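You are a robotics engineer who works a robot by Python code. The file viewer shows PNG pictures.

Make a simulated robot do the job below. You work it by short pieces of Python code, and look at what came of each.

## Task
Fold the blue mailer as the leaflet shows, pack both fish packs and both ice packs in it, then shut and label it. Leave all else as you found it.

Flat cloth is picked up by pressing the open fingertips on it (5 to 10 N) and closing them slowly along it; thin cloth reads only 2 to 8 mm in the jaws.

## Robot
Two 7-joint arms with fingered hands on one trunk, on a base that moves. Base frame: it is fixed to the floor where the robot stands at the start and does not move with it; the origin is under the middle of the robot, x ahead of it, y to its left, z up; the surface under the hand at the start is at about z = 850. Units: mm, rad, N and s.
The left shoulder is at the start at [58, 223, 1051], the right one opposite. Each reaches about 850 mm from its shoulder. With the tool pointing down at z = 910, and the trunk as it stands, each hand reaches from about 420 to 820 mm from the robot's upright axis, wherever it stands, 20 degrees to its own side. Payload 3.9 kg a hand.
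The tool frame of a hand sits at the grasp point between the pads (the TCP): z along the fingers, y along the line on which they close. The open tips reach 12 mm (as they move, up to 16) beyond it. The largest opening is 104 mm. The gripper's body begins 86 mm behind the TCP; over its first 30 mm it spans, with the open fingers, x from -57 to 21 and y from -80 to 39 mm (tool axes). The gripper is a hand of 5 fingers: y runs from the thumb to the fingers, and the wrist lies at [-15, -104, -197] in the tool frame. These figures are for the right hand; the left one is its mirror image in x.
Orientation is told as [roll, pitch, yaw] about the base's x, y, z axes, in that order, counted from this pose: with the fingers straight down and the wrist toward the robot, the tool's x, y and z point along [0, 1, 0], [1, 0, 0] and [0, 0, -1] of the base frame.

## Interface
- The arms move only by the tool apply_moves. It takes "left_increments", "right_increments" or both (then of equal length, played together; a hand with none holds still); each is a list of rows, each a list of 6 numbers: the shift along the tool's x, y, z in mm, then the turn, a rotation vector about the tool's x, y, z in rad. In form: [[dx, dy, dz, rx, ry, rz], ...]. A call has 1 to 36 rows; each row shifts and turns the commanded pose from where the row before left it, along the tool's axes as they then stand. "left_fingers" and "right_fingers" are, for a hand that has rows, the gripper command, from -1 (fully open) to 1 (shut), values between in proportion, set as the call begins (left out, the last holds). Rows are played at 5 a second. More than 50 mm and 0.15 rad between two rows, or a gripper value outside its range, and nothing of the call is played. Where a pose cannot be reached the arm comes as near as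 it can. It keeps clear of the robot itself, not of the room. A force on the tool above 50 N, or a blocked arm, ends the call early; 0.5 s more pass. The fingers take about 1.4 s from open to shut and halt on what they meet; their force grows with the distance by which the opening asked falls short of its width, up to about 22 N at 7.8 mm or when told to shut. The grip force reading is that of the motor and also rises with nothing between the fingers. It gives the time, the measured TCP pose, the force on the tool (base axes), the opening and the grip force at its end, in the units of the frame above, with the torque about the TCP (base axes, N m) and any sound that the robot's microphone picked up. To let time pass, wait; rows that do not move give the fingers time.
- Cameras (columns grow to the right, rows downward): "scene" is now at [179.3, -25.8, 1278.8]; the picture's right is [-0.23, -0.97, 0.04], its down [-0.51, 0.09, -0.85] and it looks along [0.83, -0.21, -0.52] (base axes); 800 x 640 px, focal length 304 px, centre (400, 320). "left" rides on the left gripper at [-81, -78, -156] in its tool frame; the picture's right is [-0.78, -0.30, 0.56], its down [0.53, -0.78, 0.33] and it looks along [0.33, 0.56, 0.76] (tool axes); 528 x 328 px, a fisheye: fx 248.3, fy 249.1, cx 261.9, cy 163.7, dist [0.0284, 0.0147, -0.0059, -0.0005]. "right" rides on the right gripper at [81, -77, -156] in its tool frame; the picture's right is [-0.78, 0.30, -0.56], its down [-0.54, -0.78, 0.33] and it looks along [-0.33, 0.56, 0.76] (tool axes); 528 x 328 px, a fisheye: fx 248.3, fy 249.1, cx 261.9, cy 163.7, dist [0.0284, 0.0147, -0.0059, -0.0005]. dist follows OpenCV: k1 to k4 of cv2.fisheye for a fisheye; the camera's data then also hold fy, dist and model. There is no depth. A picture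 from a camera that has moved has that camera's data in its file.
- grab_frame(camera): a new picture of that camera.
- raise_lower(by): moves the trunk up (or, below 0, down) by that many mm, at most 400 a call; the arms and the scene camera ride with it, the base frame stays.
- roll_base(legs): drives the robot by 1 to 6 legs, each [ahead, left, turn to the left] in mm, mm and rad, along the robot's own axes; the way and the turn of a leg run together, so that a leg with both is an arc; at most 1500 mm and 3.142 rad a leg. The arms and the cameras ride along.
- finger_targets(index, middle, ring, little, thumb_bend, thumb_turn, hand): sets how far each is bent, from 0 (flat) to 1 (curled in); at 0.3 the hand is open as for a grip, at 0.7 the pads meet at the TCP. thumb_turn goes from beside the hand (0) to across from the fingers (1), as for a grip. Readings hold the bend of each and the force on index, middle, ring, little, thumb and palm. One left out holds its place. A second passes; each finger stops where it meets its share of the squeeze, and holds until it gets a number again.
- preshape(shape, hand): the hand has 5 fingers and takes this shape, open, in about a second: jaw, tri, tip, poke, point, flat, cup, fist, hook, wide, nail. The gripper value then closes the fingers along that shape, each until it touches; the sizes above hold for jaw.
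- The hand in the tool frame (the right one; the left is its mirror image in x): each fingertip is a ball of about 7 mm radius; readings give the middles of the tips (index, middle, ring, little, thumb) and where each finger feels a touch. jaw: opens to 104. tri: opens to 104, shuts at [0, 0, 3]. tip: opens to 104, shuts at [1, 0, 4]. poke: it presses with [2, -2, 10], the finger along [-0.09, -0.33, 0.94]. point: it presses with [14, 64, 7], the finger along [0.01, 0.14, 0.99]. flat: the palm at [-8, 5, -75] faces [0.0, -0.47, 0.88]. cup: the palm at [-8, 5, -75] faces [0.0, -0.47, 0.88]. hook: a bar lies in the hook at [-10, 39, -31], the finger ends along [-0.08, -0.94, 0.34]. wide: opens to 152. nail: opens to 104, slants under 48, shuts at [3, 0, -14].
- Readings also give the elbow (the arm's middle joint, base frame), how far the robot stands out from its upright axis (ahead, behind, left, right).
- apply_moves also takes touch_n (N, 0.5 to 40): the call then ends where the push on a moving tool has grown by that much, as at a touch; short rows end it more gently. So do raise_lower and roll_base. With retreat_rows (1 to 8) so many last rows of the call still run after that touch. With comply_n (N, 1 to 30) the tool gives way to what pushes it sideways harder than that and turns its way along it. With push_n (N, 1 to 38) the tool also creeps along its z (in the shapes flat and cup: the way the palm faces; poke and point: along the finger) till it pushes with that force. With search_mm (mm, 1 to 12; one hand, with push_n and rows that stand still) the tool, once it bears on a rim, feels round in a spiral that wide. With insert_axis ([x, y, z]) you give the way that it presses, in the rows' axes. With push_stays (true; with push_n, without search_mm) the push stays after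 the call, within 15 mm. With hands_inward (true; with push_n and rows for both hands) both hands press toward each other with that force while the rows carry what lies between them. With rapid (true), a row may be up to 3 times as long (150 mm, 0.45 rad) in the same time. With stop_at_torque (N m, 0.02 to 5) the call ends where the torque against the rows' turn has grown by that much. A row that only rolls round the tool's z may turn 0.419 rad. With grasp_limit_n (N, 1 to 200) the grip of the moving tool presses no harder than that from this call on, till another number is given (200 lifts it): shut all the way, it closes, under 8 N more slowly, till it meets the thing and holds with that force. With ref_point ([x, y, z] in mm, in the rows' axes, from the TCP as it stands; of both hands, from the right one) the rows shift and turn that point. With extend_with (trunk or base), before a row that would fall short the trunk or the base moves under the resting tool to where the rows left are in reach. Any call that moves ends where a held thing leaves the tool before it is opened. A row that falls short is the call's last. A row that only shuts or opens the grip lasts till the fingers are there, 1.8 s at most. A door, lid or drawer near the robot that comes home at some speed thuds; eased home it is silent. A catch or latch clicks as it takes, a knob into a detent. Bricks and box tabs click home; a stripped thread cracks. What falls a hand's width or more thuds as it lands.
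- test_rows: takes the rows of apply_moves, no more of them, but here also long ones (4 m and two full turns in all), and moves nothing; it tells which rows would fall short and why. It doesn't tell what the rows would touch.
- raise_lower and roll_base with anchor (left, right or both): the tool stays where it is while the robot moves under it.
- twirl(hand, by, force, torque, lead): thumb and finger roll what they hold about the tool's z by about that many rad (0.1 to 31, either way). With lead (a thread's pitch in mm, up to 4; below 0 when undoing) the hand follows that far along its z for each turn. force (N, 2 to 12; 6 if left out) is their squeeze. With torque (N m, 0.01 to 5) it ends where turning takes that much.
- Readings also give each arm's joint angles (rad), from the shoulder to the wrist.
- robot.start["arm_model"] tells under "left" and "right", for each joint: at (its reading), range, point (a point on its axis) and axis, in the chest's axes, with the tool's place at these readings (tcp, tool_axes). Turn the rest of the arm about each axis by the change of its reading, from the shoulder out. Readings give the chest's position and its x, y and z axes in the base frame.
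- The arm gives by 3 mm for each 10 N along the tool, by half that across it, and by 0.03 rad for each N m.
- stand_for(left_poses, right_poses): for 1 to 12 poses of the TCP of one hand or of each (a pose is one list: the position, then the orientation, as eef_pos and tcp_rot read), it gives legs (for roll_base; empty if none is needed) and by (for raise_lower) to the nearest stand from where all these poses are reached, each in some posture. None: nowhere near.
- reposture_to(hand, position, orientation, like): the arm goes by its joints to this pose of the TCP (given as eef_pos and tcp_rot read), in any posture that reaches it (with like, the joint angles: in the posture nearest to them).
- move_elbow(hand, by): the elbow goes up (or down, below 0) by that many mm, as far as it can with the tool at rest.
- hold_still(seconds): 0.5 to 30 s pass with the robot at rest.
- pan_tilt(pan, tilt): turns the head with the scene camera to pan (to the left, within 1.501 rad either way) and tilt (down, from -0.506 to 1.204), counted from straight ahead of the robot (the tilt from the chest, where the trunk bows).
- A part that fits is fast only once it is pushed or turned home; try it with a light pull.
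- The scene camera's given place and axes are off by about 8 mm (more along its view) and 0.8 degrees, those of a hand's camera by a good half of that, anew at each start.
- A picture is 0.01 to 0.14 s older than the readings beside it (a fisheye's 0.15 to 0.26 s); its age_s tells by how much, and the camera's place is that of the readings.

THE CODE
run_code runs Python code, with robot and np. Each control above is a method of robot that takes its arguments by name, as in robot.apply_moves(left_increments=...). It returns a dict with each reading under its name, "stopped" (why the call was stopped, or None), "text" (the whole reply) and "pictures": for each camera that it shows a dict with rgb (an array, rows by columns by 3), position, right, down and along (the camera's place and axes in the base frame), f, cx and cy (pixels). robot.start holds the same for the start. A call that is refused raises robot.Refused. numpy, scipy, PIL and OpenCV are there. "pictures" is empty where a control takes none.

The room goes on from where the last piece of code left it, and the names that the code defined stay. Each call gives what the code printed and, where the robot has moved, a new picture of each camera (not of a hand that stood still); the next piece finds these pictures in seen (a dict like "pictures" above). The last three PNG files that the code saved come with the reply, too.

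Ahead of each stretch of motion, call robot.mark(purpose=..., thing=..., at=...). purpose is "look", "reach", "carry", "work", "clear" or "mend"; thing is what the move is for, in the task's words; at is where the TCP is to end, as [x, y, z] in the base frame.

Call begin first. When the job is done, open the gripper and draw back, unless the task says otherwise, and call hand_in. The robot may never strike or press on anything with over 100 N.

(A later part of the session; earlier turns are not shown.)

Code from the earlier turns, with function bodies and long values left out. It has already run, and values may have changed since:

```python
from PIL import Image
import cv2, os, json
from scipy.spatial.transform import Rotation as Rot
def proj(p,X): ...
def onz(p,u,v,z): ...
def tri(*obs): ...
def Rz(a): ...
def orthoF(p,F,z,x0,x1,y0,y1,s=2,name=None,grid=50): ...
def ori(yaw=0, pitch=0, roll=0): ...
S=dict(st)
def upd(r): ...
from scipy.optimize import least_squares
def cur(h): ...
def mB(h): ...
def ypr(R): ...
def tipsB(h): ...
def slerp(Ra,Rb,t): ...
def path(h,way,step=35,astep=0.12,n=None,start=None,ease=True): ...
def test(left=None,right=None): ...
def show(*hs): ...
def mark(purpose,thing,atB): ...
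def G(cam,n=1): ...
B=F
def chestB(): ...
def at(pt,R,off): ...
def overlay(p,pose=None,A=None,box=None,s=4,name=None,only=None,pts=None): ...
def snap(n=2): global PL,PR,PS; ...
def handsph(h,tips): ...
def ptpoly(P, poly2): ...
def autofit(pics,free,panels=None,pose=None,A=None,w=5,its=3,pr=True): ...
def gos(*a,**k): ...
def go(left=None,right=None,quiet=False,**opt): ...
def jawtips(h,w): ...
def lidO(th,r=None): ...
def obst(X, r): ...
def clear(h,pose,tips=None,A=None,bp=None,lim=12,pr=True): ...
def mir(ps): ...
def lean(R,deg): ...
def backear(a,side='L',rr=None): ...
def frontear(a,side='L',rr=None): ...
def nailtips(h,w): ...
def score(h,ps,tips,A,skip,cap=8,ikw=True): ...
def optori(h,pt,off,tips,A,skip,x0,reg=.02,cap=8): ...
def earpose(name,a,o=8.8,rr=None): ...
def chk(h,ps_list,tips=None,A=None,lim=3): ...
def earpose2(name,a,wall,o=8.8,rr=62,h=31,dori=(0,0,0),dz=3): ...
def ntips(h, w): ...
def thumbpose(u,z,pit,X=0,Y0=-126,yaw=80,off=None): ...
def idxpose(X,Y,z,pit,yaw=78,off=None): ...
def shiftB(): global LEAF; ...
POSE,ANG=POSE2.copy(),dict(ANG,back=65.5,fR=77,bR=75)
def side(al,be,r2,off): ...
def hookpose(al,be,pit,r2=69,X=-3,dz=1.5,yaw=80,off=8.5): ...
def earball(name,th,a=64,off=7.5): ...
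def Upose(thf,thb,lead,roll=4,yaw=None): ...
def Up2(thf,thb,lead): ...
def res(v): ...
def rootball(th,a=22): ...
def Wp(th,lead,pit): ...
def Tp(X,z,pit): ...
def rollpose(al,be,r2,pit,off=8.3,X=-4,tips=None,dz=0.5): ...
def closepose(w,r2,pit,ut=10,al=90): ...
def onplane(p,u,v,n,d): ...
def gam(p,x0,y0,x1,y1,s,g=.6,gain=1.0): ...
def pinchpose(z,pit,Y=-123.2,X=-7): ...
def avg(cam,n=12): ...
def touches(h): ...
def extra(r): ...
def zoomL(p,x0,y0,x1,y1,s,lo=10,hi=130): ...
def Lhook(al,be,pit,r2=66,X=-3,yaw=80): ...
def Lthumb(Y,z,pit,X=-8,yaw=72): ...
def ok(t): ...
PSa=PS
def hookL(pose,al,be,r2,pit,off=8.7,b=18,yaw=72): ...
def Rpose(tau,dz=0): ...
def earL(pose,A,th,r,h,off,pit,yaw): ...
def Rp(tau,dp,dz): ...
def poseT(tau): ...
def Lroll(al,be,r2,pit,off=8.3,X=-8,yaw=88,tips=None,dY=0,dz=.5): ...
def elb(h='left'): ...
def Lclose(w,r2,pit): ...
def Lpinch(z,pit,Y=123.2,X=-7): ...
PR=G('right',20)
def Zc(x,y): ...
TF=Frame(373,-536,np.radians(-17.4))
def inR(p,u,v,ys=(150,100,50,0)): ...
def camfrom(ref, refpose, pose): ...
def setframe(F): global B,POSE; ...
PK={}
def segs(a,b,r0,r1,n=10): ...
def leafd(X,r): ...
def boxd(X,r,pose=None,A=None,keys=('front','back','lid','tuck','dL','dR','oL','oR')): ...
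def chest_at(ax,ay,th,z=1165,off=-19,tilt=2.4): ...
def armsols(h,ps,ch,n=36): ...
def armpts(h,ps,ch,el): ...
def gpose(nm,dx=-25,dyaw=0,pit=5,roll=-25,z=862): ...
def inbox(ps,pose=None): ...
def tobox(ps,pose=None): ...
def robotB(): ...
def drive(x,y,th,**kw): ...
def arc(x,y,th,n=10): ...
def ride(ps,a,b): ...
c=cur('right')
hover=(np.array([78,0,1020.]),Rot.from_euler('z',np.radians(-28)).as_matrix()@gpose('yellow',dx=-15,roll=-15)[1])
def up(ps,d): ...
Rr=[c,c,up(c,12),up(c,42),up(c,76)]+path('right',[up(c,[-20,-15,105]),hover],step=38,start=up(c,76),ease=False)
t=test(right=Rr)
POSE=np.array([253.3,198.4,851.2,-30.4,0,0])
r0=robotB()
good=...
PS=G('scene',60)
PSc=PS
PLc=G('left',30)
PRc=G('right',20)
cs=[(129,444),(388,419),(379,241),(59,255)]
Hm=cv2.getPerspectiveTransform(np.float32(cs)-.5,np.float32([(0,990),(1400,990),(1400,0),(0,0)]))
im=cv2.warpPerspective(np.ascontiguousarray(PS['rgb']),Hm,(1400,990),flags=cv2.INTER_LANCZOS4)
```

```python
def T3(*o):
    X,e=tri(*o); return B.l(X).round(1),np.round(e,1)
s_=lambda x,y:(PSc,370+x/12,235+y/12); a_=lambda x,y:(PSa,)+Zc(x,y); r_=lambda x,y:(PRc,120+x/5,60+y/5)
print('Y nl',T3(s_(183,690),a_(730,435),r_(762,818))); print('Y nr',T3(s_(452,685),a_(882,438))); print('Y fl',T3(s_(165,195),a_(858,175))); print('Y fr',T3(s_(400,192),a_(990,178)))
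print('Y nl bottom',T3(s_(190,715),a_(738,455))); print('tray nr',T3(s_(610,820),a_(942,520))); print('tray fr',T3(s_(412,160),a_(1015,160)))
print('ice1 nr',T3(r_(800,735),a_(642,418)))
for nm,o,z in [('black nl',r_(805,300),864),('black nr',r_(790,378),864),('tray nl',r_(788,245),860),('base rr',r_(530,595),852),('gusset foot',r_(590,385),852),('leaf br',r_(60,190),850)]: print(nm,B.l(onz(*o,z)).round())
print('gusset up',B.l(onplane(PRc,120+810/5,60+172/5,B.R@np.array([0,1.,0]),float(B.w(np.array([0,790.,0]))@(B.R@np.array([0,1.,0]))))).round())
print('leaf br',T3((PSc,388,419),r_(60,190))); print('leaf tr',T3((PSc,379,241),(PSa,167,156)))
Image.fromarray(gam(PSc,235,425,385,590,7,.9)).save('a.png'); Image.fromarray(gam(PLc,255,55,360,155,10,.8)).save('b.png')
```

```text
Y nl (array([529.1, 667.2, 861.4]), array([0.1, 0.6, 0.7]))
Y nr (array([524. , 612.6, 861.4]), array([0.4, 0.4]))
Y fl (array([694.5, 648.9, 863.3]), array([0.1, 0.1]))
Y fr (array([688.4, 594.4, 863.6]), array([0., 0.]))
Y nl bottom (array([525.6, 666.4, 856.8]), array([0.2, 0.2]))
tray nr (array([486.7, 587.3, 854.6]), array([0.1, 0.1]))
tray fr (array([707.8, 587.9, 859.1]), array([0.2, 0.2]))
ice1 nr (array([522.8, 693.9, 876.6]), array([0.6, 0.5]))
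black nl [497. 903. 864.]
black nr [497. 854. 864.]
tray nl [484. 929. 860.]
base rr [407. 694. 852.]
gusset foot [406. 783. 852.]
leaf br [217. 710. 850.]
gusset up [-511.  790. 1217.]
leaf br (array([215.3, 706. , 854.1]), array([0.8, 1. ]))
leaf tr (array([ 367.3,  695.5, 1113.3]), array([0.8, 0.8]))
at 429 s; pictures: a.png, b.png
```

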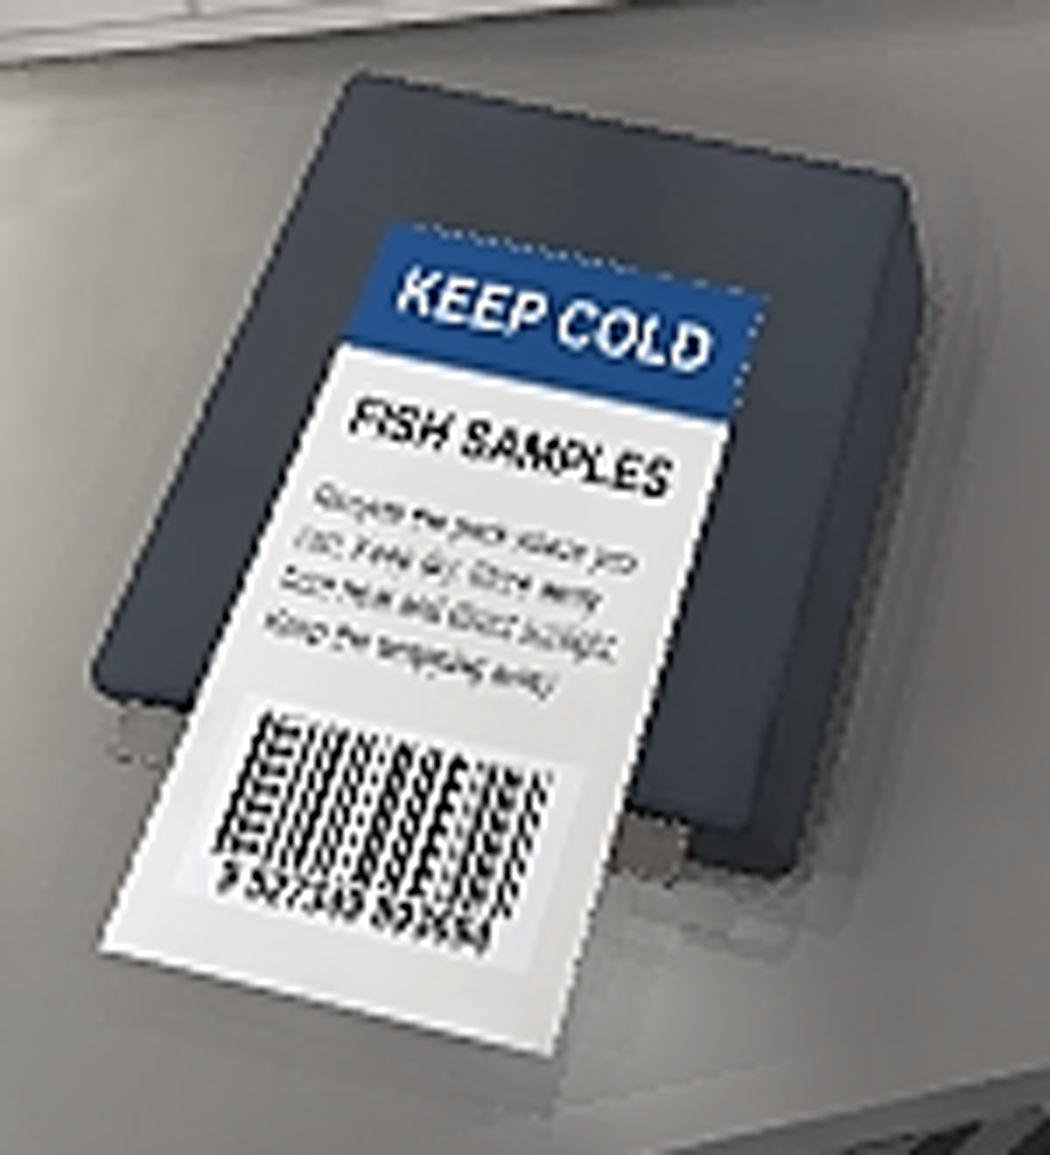

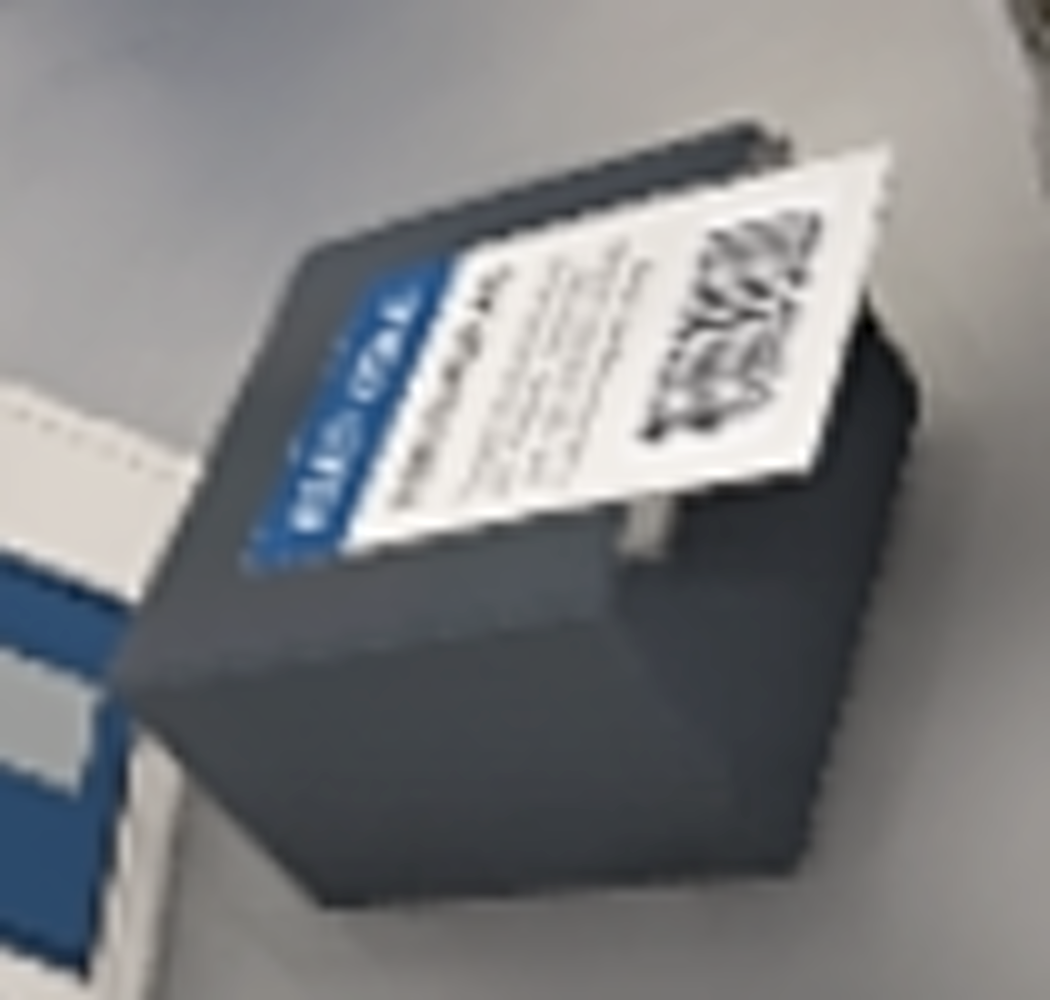

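```python
PK['yellow']=np.array([609,630.8,-6.3,166]); 
LEAF=B.w(np.array([[231,1127,852],[215,706,852],[368,696,1113],[384,1117,1113.]]))
def leafd(X,r):
    d=obst(X,r)[0]
    g=ptpoly(np.c_[X[:,0],X[:,2],X[:,1]-785],[(220,852),(407,852),(335,1050)])-r-3
    return np.minimum(d,g)
def gpose(nm,dx=-25,dy=0,dyaw=0,pit=1,roll=-12,z=862):
    x,y,a,L=PK[nm]; R=Rz(np.radians(a+dyaw))@Rot.from_euler('y',np.radians(roll)).as_matrix()@ori(90,pit,0)
    p=np.array([x,y,z])+Rz(np.radians(a))@[dx,dy,0]
    return at(p,R,(3,0,3))
def armclear(h='right'):
    A_,r_=armpts(h,mB(h),chestB(),B.l(np.array(S[h+'_elbow']))); C_,rc,_=handsph(h,S[h+'_fingertips']); p=mB(h); X=C_@p[1].T+p[0]
    print('elbow',elb(h),'arm leaf',round(leafd(A_,r_).min()),'box',round(boxd(A_,r_).min()),'| hand leaf',round(leafd(X,rc).min()),'box',round(boxd(X,rc).min()))
def simq(h,poses,ch=None,q0=None):
    # follow the poses with the nearest-joint solution, to guess the elbow
    ch=ch or chestB(); q=np.array(S[h+'_joint angles'] if q0 is None else q0); out=[]
    for ps in poses:
        so=armsols(h,ps,ch,72)
        if not so: out.append(None); continue
        mg,q,el=min(so,key=lambda s:((s[1]-q)**2).sum()); out.append((mg,q,el))
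    return out
def simchk(h,poses,tips=None,extra_pts=None):
    C_,rc,_=handsph(h,S[h+'_fingertips'] if tips is None else tips); w=[]
    for ps,o in zip(poses,simq(h,poses)):
        if o is None: print('  no ik'); continue
        A_,r_=armpts(h,ps,chestB(),o[2]); X=C_@ps[1].T+ps[0]
        w.append([leafd(A_,r_).min(),boxd(A_,r_).min(),leafd(X,rc).min(),boxd(X,rc).min(),o[0]*100,(A_[:,2]-r_).min()])
    w=np.array(w); print('  sim min: arm-leaf %d arm-box %d hand-leaf %d hand-box %d margin %d low %d'%tuple(w.min(0)),'at',w.argmin(0),'of',len(w),'end elbow',o[2].round() if o else None)
gy=gpose('yellow',dx=-32,dy=5,roll=-10)
L=path('right',[(np.array([480,600,985.]),slerp(cur('right')[1],gy[1],.7)),up(gy,55)],step=40)
simchk('right',L+[gy],tips=jawtips('right',66)); t=test(right=L+[gy])
if ok(t):
    mark('reach','yellow fish pack',gy[0])
    r=go(right=L,right_fingers=1-66/52,grasp_limit_n=15); armclear(); print(np.array(S['right_fingertips'])); snap(12); PRd=PR; PSd=PS
    Image.fromarray(gam(PR,60,0,460,328,3,.9)).save('a.png')
```

```text
sim min: arm-leaf 171 arm-box 54 hand-leaf 60 hand-box 161 margin 29 low 968 at [8 5 0 3 0 9] of 10 end elbow [ 270.  421. 1031.]
every row is in reach
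right fingertips at the last pose, as now bent (base frame): [[1126.0, -68.0, 861.0], [1141.0, -75.0, 865.0], [1155.0, -81.0, 871.0], [1168.0, -85.0, 886.0], [1105.0, -130.0, 862.0]]
t 431.5 stopped: None
right pos [580.8 638.7 921.3] ypr [84.   1.1 -9.9] err [ 0.6 -0.3  0.8] 0.2 F [-0.1 -0.4 -0.4] w 66.4 ff [0.0, 0.0, 0.0, 0.1, 0.0, 0.0] q [ 1.03  0.87 -0.63  1.15  1.5  -1.32 -1.05]
elbow [ 280.  416. 1052.] arm leaf 174 box 78 | hand leaf 135 box 206
[[  5.4  39.5   4.2]
 [-10.7  40.2   3.9]
 [-27.   40.2  -0.2]
 [-42.3  39.9 -10.7]
 [  0.2 -41.1   2.8]]
at 431 s; pictures: scene, right, a.png
```

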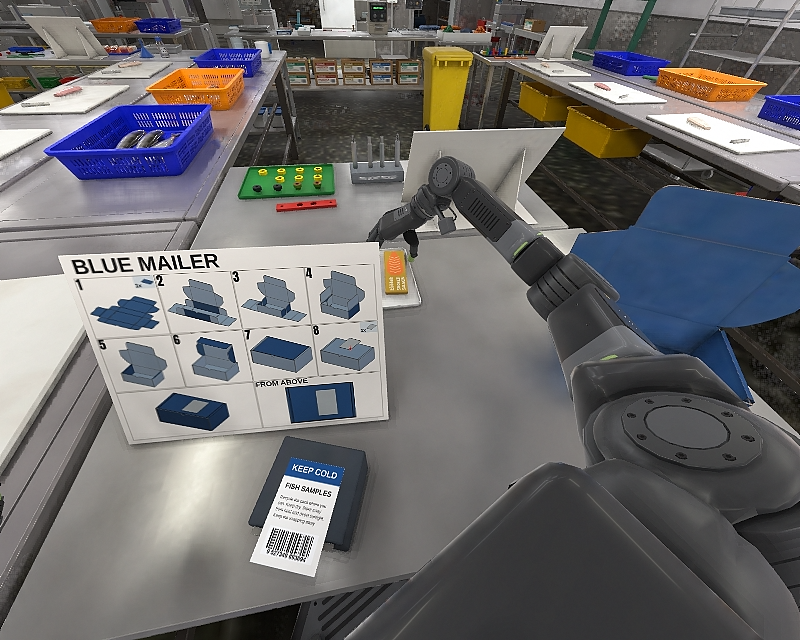

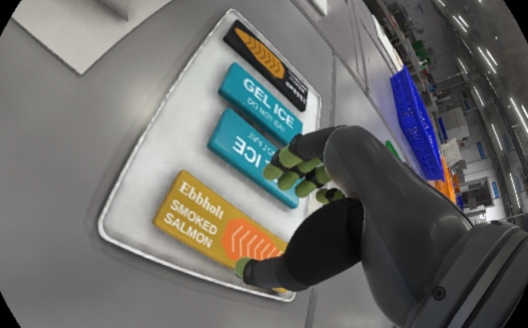

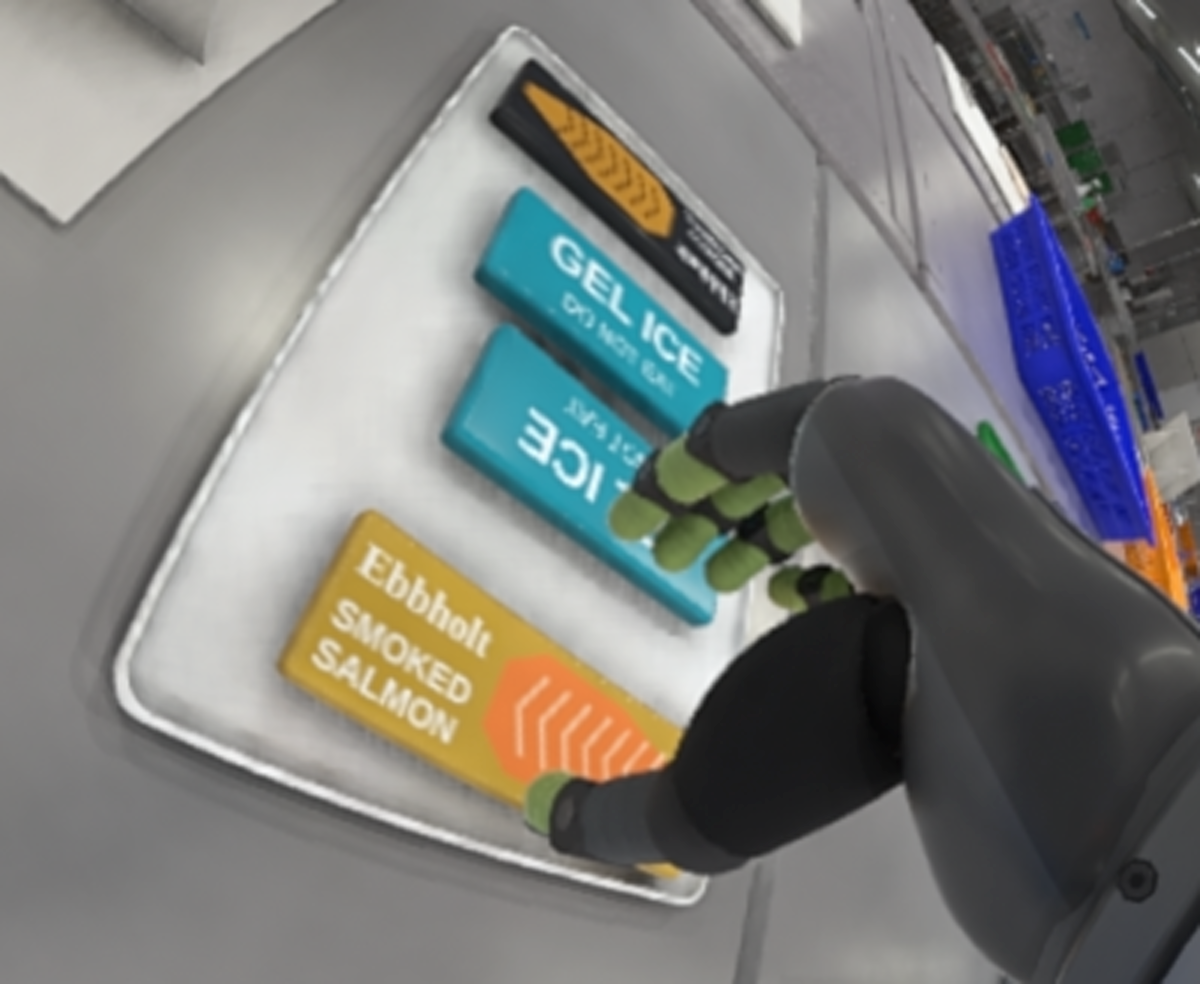

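```python
d_=lambda x,y:(PRd,60+x/3,y/3)
for nm,o in [('Y nl',[d_(368,510),s_(183,690),a_(730,435)]),('Y nr',[d_(283,660),s_(452,685),a_(882,438)]),('Y fr',[d_(678,870),s_(400,192),a_(990,178)]),
 ('I1 nl',[d_(503,324),a_(492,410)]),('I1 nr',[d_(445,428),a_(640,412)]),('I1 fr',[d_(714,610),a_(730,197)]),
 ('I2 nl',[d_(523,187),a_(285,445)]),('I2 nr',[d_(478,268),a_(445,447)]),('I2 fl',[d_(727,367),a_(385,228)]),
 ('K nl',[d_(531,60),r_(805,300)]),('K nr',[d_(493,113),r_(790,378)]),('K fr',[d_(735,325),a_(315,232)]),('K fl',[d_(745,268),a_(175,235)]),
 ('T nr',[d_(120,703),s_(605,815),a_(942,517)]),('T nl',[d_(513,27),r_(788,245)]),('T fr',[d_(700,902),s_(412,160),a_(1015,160)]),('T fl',[d_(783,287),a_(172,185)])]: print(nm,T3(*o))
print(B.l(PRd['position']).round())
Image.fromarray(np.hstack([orthoF(PRd,TF,864,470,720,570,950,s=2.4,grid=20)])).save('a.png'); Image.fromarray(orthoF(PRd,TF,870,470,720,570,950,s=2.4,grid=20)).save('b.png'); Image.fromarray(orthoF(PSa,TF,870,470,720,570,950,s=2.4,grid=20)).save('c.png')
```

```text
Y nl (array([529.3, 667.9, 862. ]), array([0.7, 0.4, 0.2]))
Y nr (array([523.1, 613.7, 862.4]), array([2.8, 0.5, 0.7]))
Y fr (array([691. , 595.6, 863.1]), array([2.6, 0.7, 0.4]))
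I1 nl (array([546.7, 758.4, 864.7]), array([0.9, 0.4]))
I1 nr (array([541.4, 704. , 865.6]), array([1.9, 0.8]))
I1 fr (array([685.7, 703.7, 862.7]), array([3.2, 1.7]))
I2 nl (array([529.1, 827.1, 865.8]), array([0.7, 0.4]))
I2 nr (array([527.8, 771.6, 864.4]), array([2., 1.]))
I2 fl (array([666. , 831.6, 865.4]), array([0.8, 0.6]))
K nl (array([501.2, 908.5, 863.6]), array([2.1, 1.3]))
K nr (array([501.8, 860.4, 860.4]), array([0.8, 0.5]))
K fr (array([663.2, 857.8, 867.8]), array([1.6, 1.1]))
K fl (array([671.3, 917.5, 862.4]), array([0.8, 0.6]))
T nr (array([488.5, 587.7, 854.3]), array([0.2, 0.1, 0.1]))
T nl (array([484.7, 930.8, 860.1]), array([0.8, 0.5]))
T fr (array([712.2, 587.9, 858.2]), array([2.8, 0.9, 0.5]))
T fl (array([701.1, 926.8, 867. ]), array([1.2, 1. ]))
[ 465.  576. 1061.]
at 431 s; pictures: a.png, b.png, c.png
```

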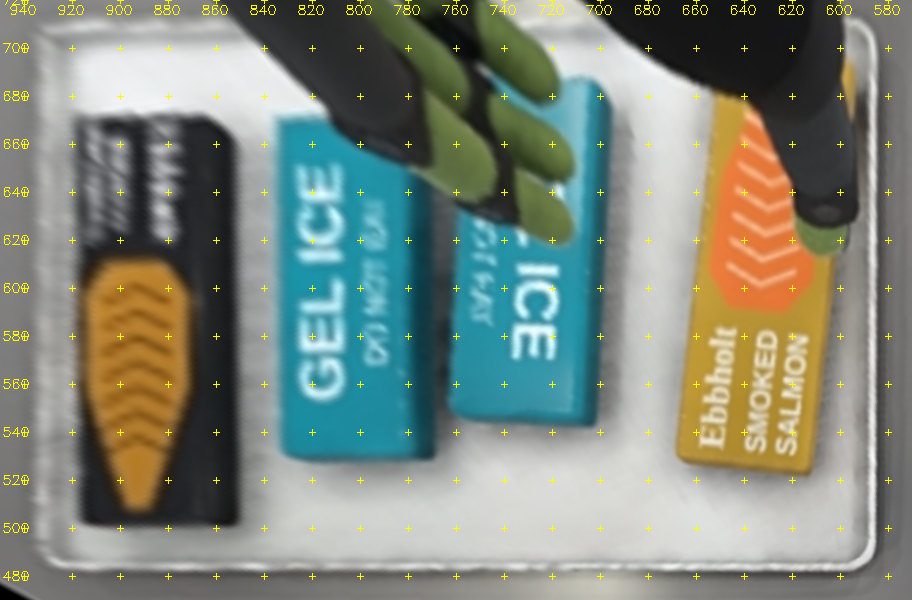

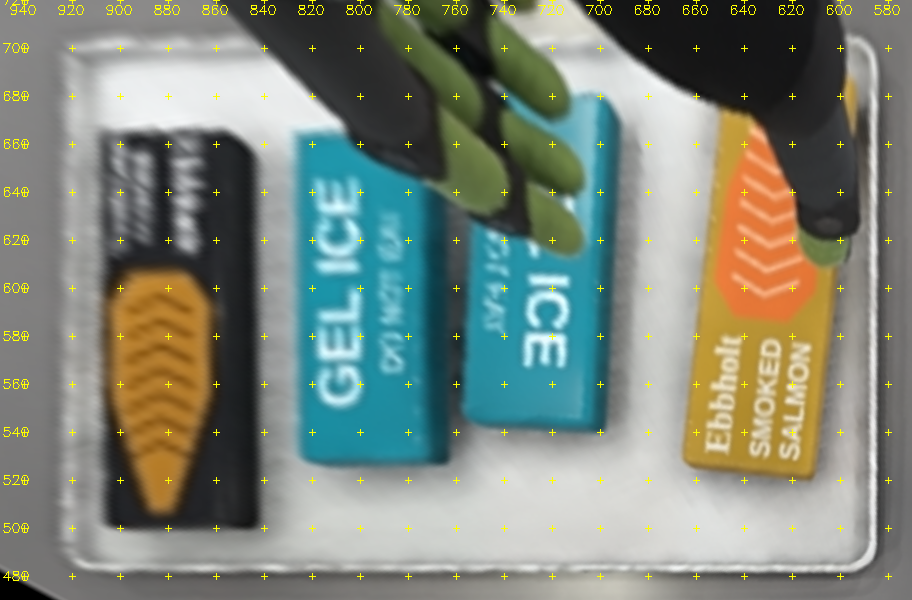

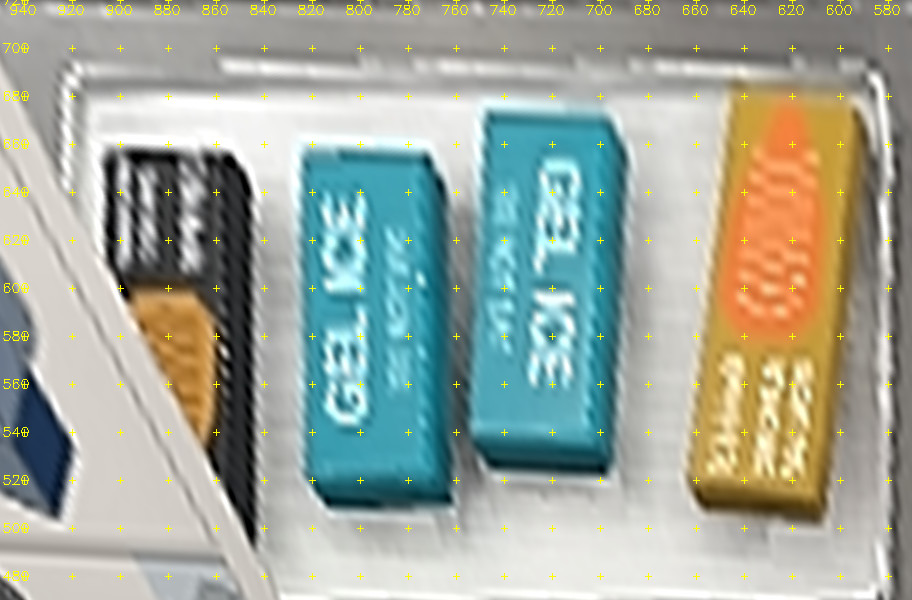

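```python
PK.update(yellow=np.array([608.5,631.5,-6.2,168]),ice1=np.array([614,730.5,-1.8,138]),ice2=np.array([597,802,1,138]),black=np.array([586,886,.3,168]))
gy=gpose('yellow',dx=-32,dy=5,roll=-9,pit=0.5,z=858.5)
mark('reach','yellow fish pack',gy[0])
r=gos(right=path('right',[up(gy,14)],step=25),quiet=True)
r=go(right=[up(gy,9),up(gy,4),gy,gy],touch_n=3); touches('right'); print(tipsB('right').round(1))
snap(6); Image.fromarray(gam(PR,100,60,400,328,3.6,.9)).save('a.png')
```

```text
t 433.7 stopped: stopped in row 4 (right hand): the force on the tool changed by as much as was asked; the commanded pose now lies on the row's line, as far along as the tool got
right pos [580.2 638.8 866.7] ypr [84.   0.8 -9.3] err [-0.1 -1.   0.2] 0.0 F [-0.1  0.4  0.1] w 67.3 ff [0.3, 0.1, 0.0, 0.1, 0.0, 0.0] q [ 0.96  0.83 -0.62  1.1   1.49 -1.25 -1.12]
   i [576.8 682.9 853.9]
[[579.7 678.7 862.2]
 [595.5 677.7 865.1]
 [610.9 676.  871.8]
 [624.1 674.1 884.6]
 [576.2 598.  863.3]]
at 434 s; pictures: scene, right, a.png
```

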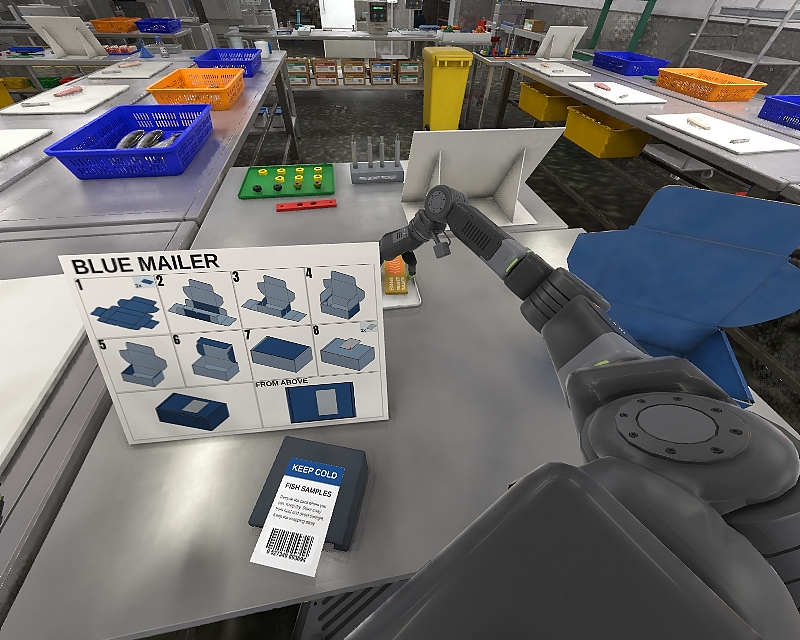

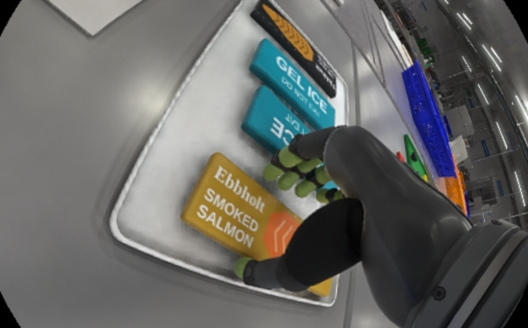

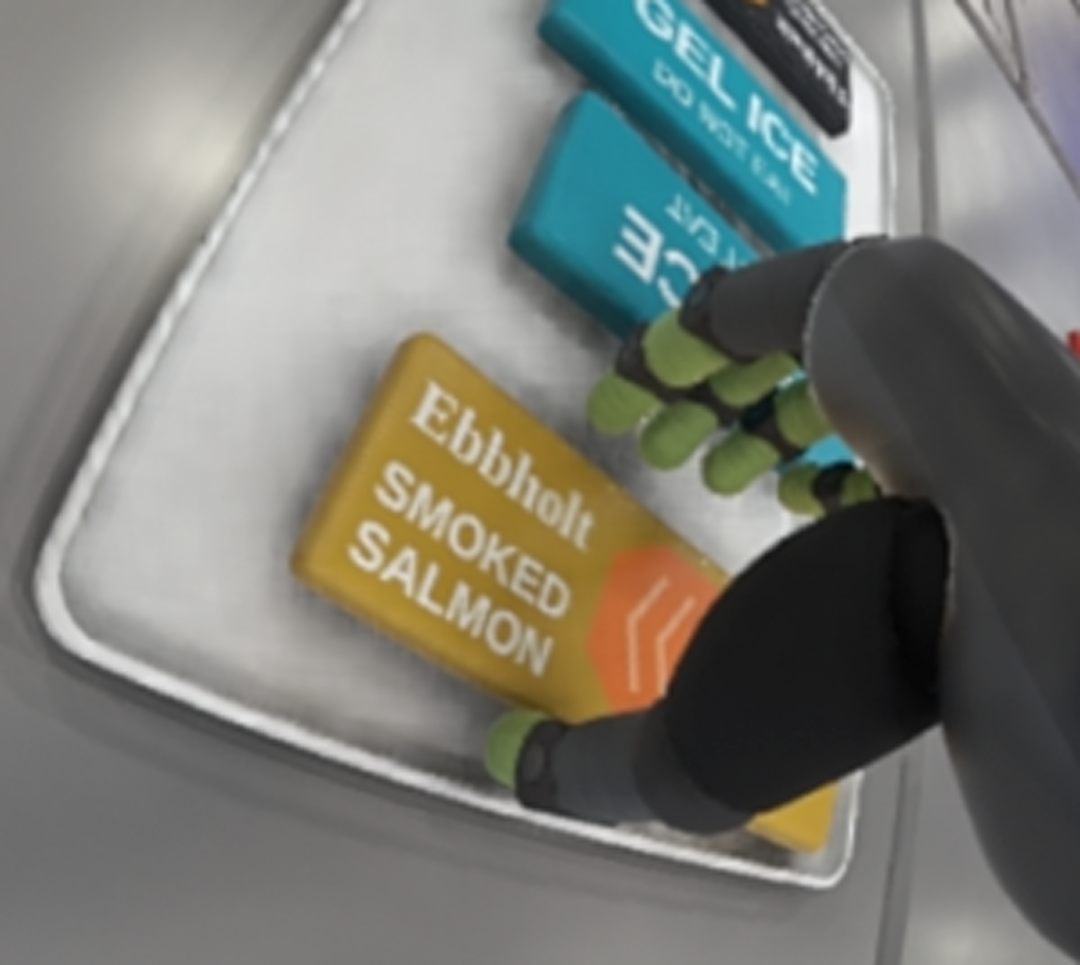

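```python
c=cur('right'); g2=up(c,[-.5,-4,-.8])
mark('carry','yellow fish pack',inbox((np.array([0,0,870.]),np.eye(3)))[0])
r=go(right=[g2,g2,g2],right_fingers=1,grasp_limit_n=18); touches('right')
r=go(right=[up(g2,4),up(g2,14),up(g2,30)]); touches('right'); print(S['right_wrist_torque'])
snap(6); PRe=PR; Image.fromarray(gam(PR,100,60,400,328,3.6,.9)).save('a.png')
```

```text
t 434.8 stopped: None
right pos [580.7 635.6 867.7] ypr [84.   0.8 -9.2] err [ 0.9 -0.2  2. ] 0.1 F [0.1 1.1 2.8] w 54.3 ff [2.2, 0.0, 1.4, 0.0, 0.9, 0.0] q [ 0.95  0.83 -0.62  1.09  1.5  -1.25 -1.13]
   i [578.5 668.  858.1]   r [608.9 656.1 866.3]   T [578.4 605.3 863.4]
t 435.9 stopped: None
right pos [580.3 636.1 895.8] ypr [84.   0.7 -9.3] err [0.5 0.3 0.1] 0.1 F [ 0.5  0.8 -0.7] w 48.2 ff [9.9, 5.3, 2.3, 0.0, 17.6, 0.0] q [ 0.99  0.85 -0.62  1.13  1.49 -1.3  -1.08]
   i [577.6 663.8 890.9]   m [594.4 660.6 894.2]   r [610.5 659.  892.6]   T [576.9 608.2 892.3]
[-0.03, 0.01, 0.02]
at 436 s; pictures: scene, right, a.png
```

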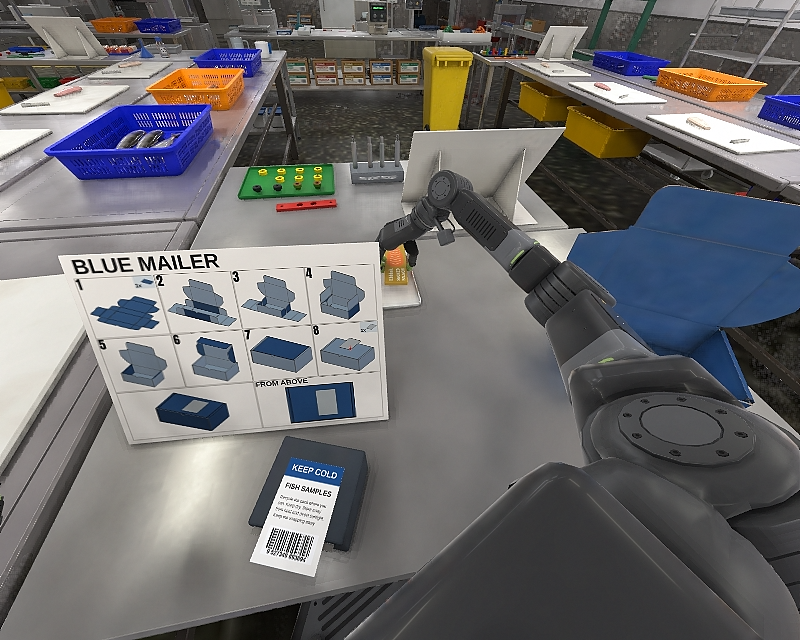

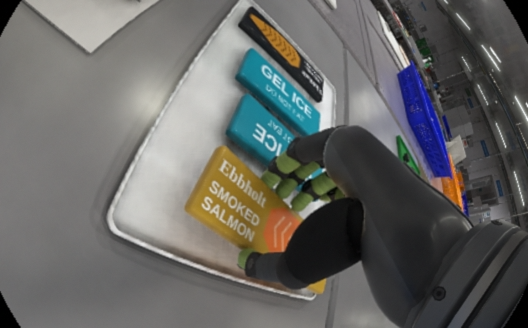

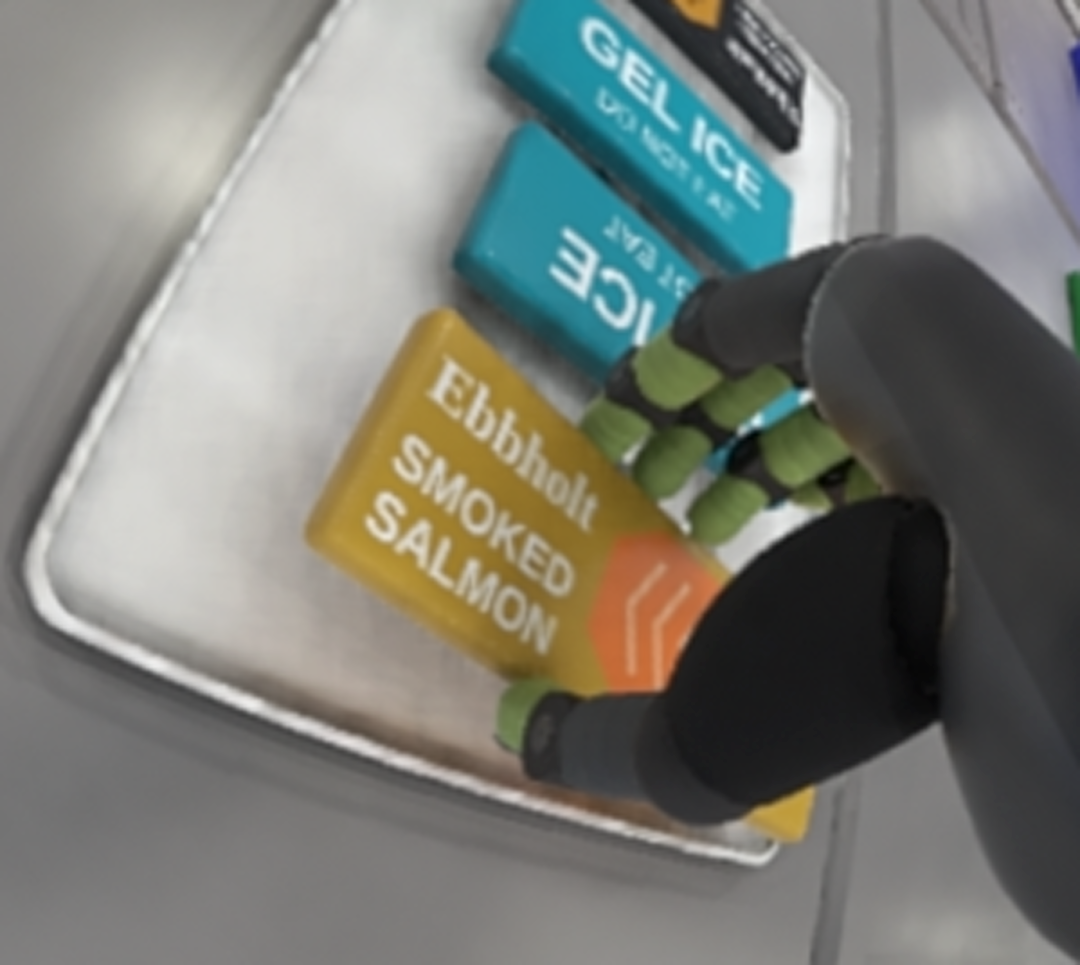

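```python
def packfit(p,pts,L,W=55,x0=None):
    # pack frame: origin top centre, x toward far end; returns pose in tool frame
    hp=mB('right'); loc={'nl':(-L/2+1,W/2-1,0),'nr':(-L/2+1,-W/2+1,0),'fr':(L/2-1,-W/2+1,0),'fl':(L/2-1,W/2-1,0)}
    def pose(v): return hp[0]+hp[1]@(x0[0]+v[:3]),hp[1]@x0[1]@Rot.from_rotvec(v[3:]).as_matrix()
    def res(v):
        o,R=pose(v); return np.r_[np.concatenate([proj(p,B.w(o+R@np.array(loc[k])))-uv for k,uv in pts.items()]),v[:3]*[.1,.5,.3],v[3:]*[15,3,10]]
    s=least_squares(res,np.zeros(6)); o,R=pose(s.x); print('fit',s.x[:3].round(1),np.degrees(s.x[3:]).round(1),'res',np.abs(s.fun[:2*len(pts)]).max().round(1)); return hp[1].T@(o-hp[0]),hp[1].T@R
def inhand0(nm,g,top=865):
    x,y,a,L=PK[nm]; o=g[1].T@(np.array([x,y,top])-g[0]); o[1]=0; return o,g[1].T@Rz(np.radians(a))
H0=inhand0('yellow',g2)
HP=packfit(PRe,{'nl':(100+442/3.6,60+310/3.6),'nr':(100+310/3.6,60+535/3.6),'fr':(100+803/3.6,60+835/3.6)},168,x0=H0)
def placepose(HP,X,Y,top,yaw=0):
    Rp_=Rz(np.radians(-90+yaw)); R=Rp_@HP[1].T; return inbox((np.array([X,Y,top])-R@HP[0],R))
def packpts(ps,HP,L):
    loc=np.array([(a,b,-6) for a in np.linspace(-L/2+6,L/2-6,9) for b in(-22,22)]); return (loc@HP[1].T+HP[0])@ps[1].T+ps[0]
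def carrypath(pl,via=None,zc=972):
    c=cur('right'); bb=tobox(pl)
    w2=inbox((np.array([-12,262,zc]),Rz(np.radians(28))@bb[1])); w3=inbox((np.array([bb[0][0]-6,bb[0][1]+50,zc]),Rz(np.radians(3))@bb[1])); w4=inbox((np.array([bb[0][0],bb[0][1],zc-18]),bb[1]))
    w1=(np.array([500,575,zc-10.]),slerp(c[1],w2[1],.42))
    return path('right',(via or [])+[w1,w2,w3,w4],step=45,astep=.135)
pl=placepose(HP,2,0,864); print(tobox(pl)[0].round(),ypr(tobox(pl)[1]).round())
L=carrypath(pl); simchk('right',L); print('pack',min(min(boxd(packpts(p,HP,168),7).min(),leafd(packpts(p,HP,168),7).min()) for p in L).round())
clear('right',pl,lim=25); t=test(right=L+[pl])
if ok(t):
    mark('carry','yellow fish pack',pl[0])
    r=go(right=L); armclear(); touches('right'); snap(6)
    P2,A2=autofit([PS,PR],['x','y','yaw','lid','tuck'],None,POSE,ANG,w=6,its=4)
    overlay(PR,s=2.2,name='a.png',pts=packpts(mB('right'),HP,168))
```

```text
fit [ 2.6 -0.1  1.9] [ 3.8  1.2 -1.1] res 0.4
[  2.  27. 866.] [  1.  -3. -10.]
  sim min: arm-leaf 154 arm-box 54 hand-leaf 80 hand-box 27 margin 13 low 984 at [ 4  1  4 14 16  0] of 18 end elbow [ -45.  281. 1339.]
pack 22.0
   right base/index3:0, table/index3:3, base/thumb3:4, base/middle3:4, table/thumb3:6, table/middle3:6, base/ring3:11, base/index2:12, table/ring3:14
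every row is in reach
right fingertips at the last pose, as now bent (base frame): [[719.0, -424.0, 860.0], [707.0, -435.0, 863.0], [693.0, -443.0, 871.0], [695.0, -462.0, 884.0], [671.0, -380.0, 866.0]]
t 440.6 stopped: None
right pos [268.8 222.5 955.6] ypr [-29.2  -3.  -10.5] err [0.5 1.8 1.6] 0.1 F [ 0.3 -0.1 -1. ] w 48.4 ff [10.0, 5.5, 2.4, 0.0, 18.0, 0.0] q [ 0.81  2.43 -1.4   2.17  1.09 -0.67  1.14]
elbow [ -49.  279. 1333.] arm leaf 314 box 153 | hand leaf 318 box 28
   i [293.9 213.4 949.8]   m [285.6 199.4 951.5]   r [278.4 187.3 950.2]   T [241.9 235.6 953.9]
autofit 112 med 0.83 {'x': 252.6, 'y': 201.2, 'yaw': -31.1, 'lid': 5.3, 'tuck': -3.9}
at 441 s; pictures: scene, right, a.png
```

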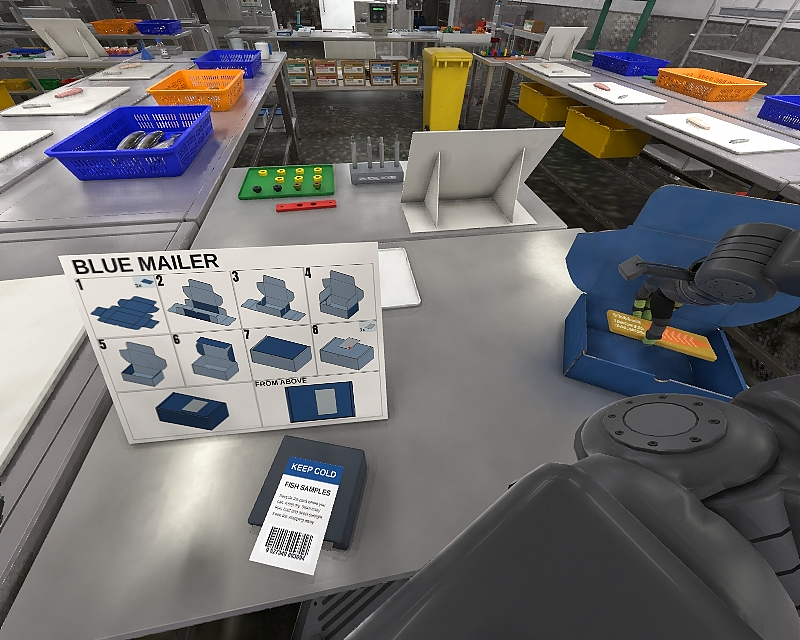

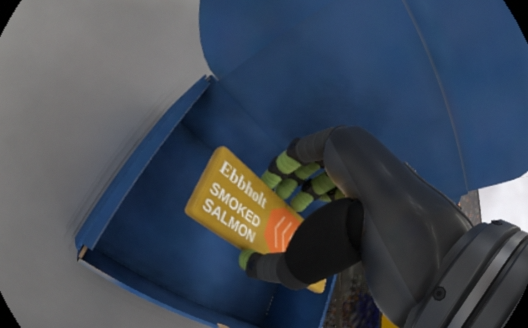

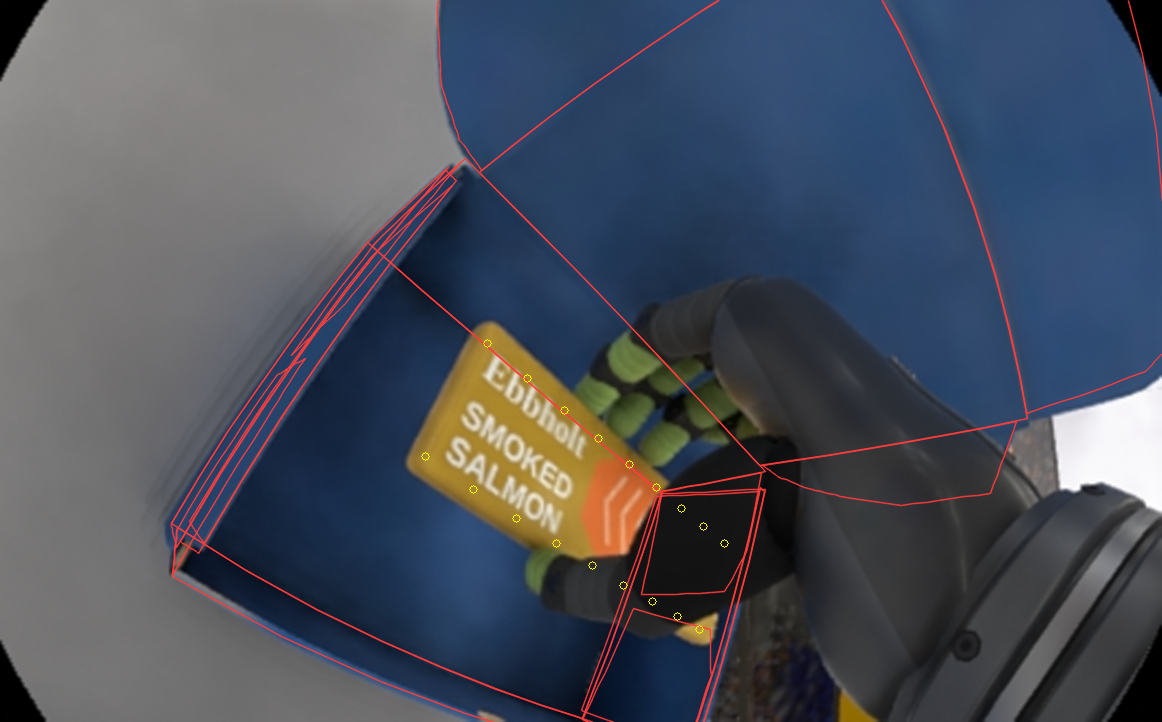

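```python
POSE=np.array([252.8,200.5,851.2,-30.9,0,0])
def setdown(pl,w=68):
    r=gos(right=path('right',[up(pl,10)],step=28),quiet=True)
    r=go(right=[up(pl,5),pl,up(pl,-4),up(pl,-8)],touch_n=3); touches('right')
    return r
pl=placepose(HP,2,0,864); r=setdown(pl); print(tobox(mB('right'))[0].round(1))
snap(4); Image.fromarray(gam(PR,0,0,528,328,2.2,.8)).save('a.png')
```

```text
t 443.1 stopped: stopped in row 4 (right hand): the force on the tool changed by as much as was asked; the commanded pose now lies on the row's line, as far along as the tool got
right pos [269.2 223.9 867.7] ypr [-29.6  -3.  -10.5] err [ 1.8  1.2 -0.7] 0.0 F [0.4 0.2 0.7] w 48.3 ff [10.9, 5.4, 3.1, 0.0, 18.3, 0.0] q [ 0.96  2.24 -1.67  2.13  0.71 -0.71  1.4 ]
   i [295.4 213.8 862. ]   m [285.3 201.5 864. ]   r [275.9 186.1 865. ]   T [243.  239.2 865.8]
[  2.   28.5 867.7]
at 443 s; pictures: scene, right, a.png
```

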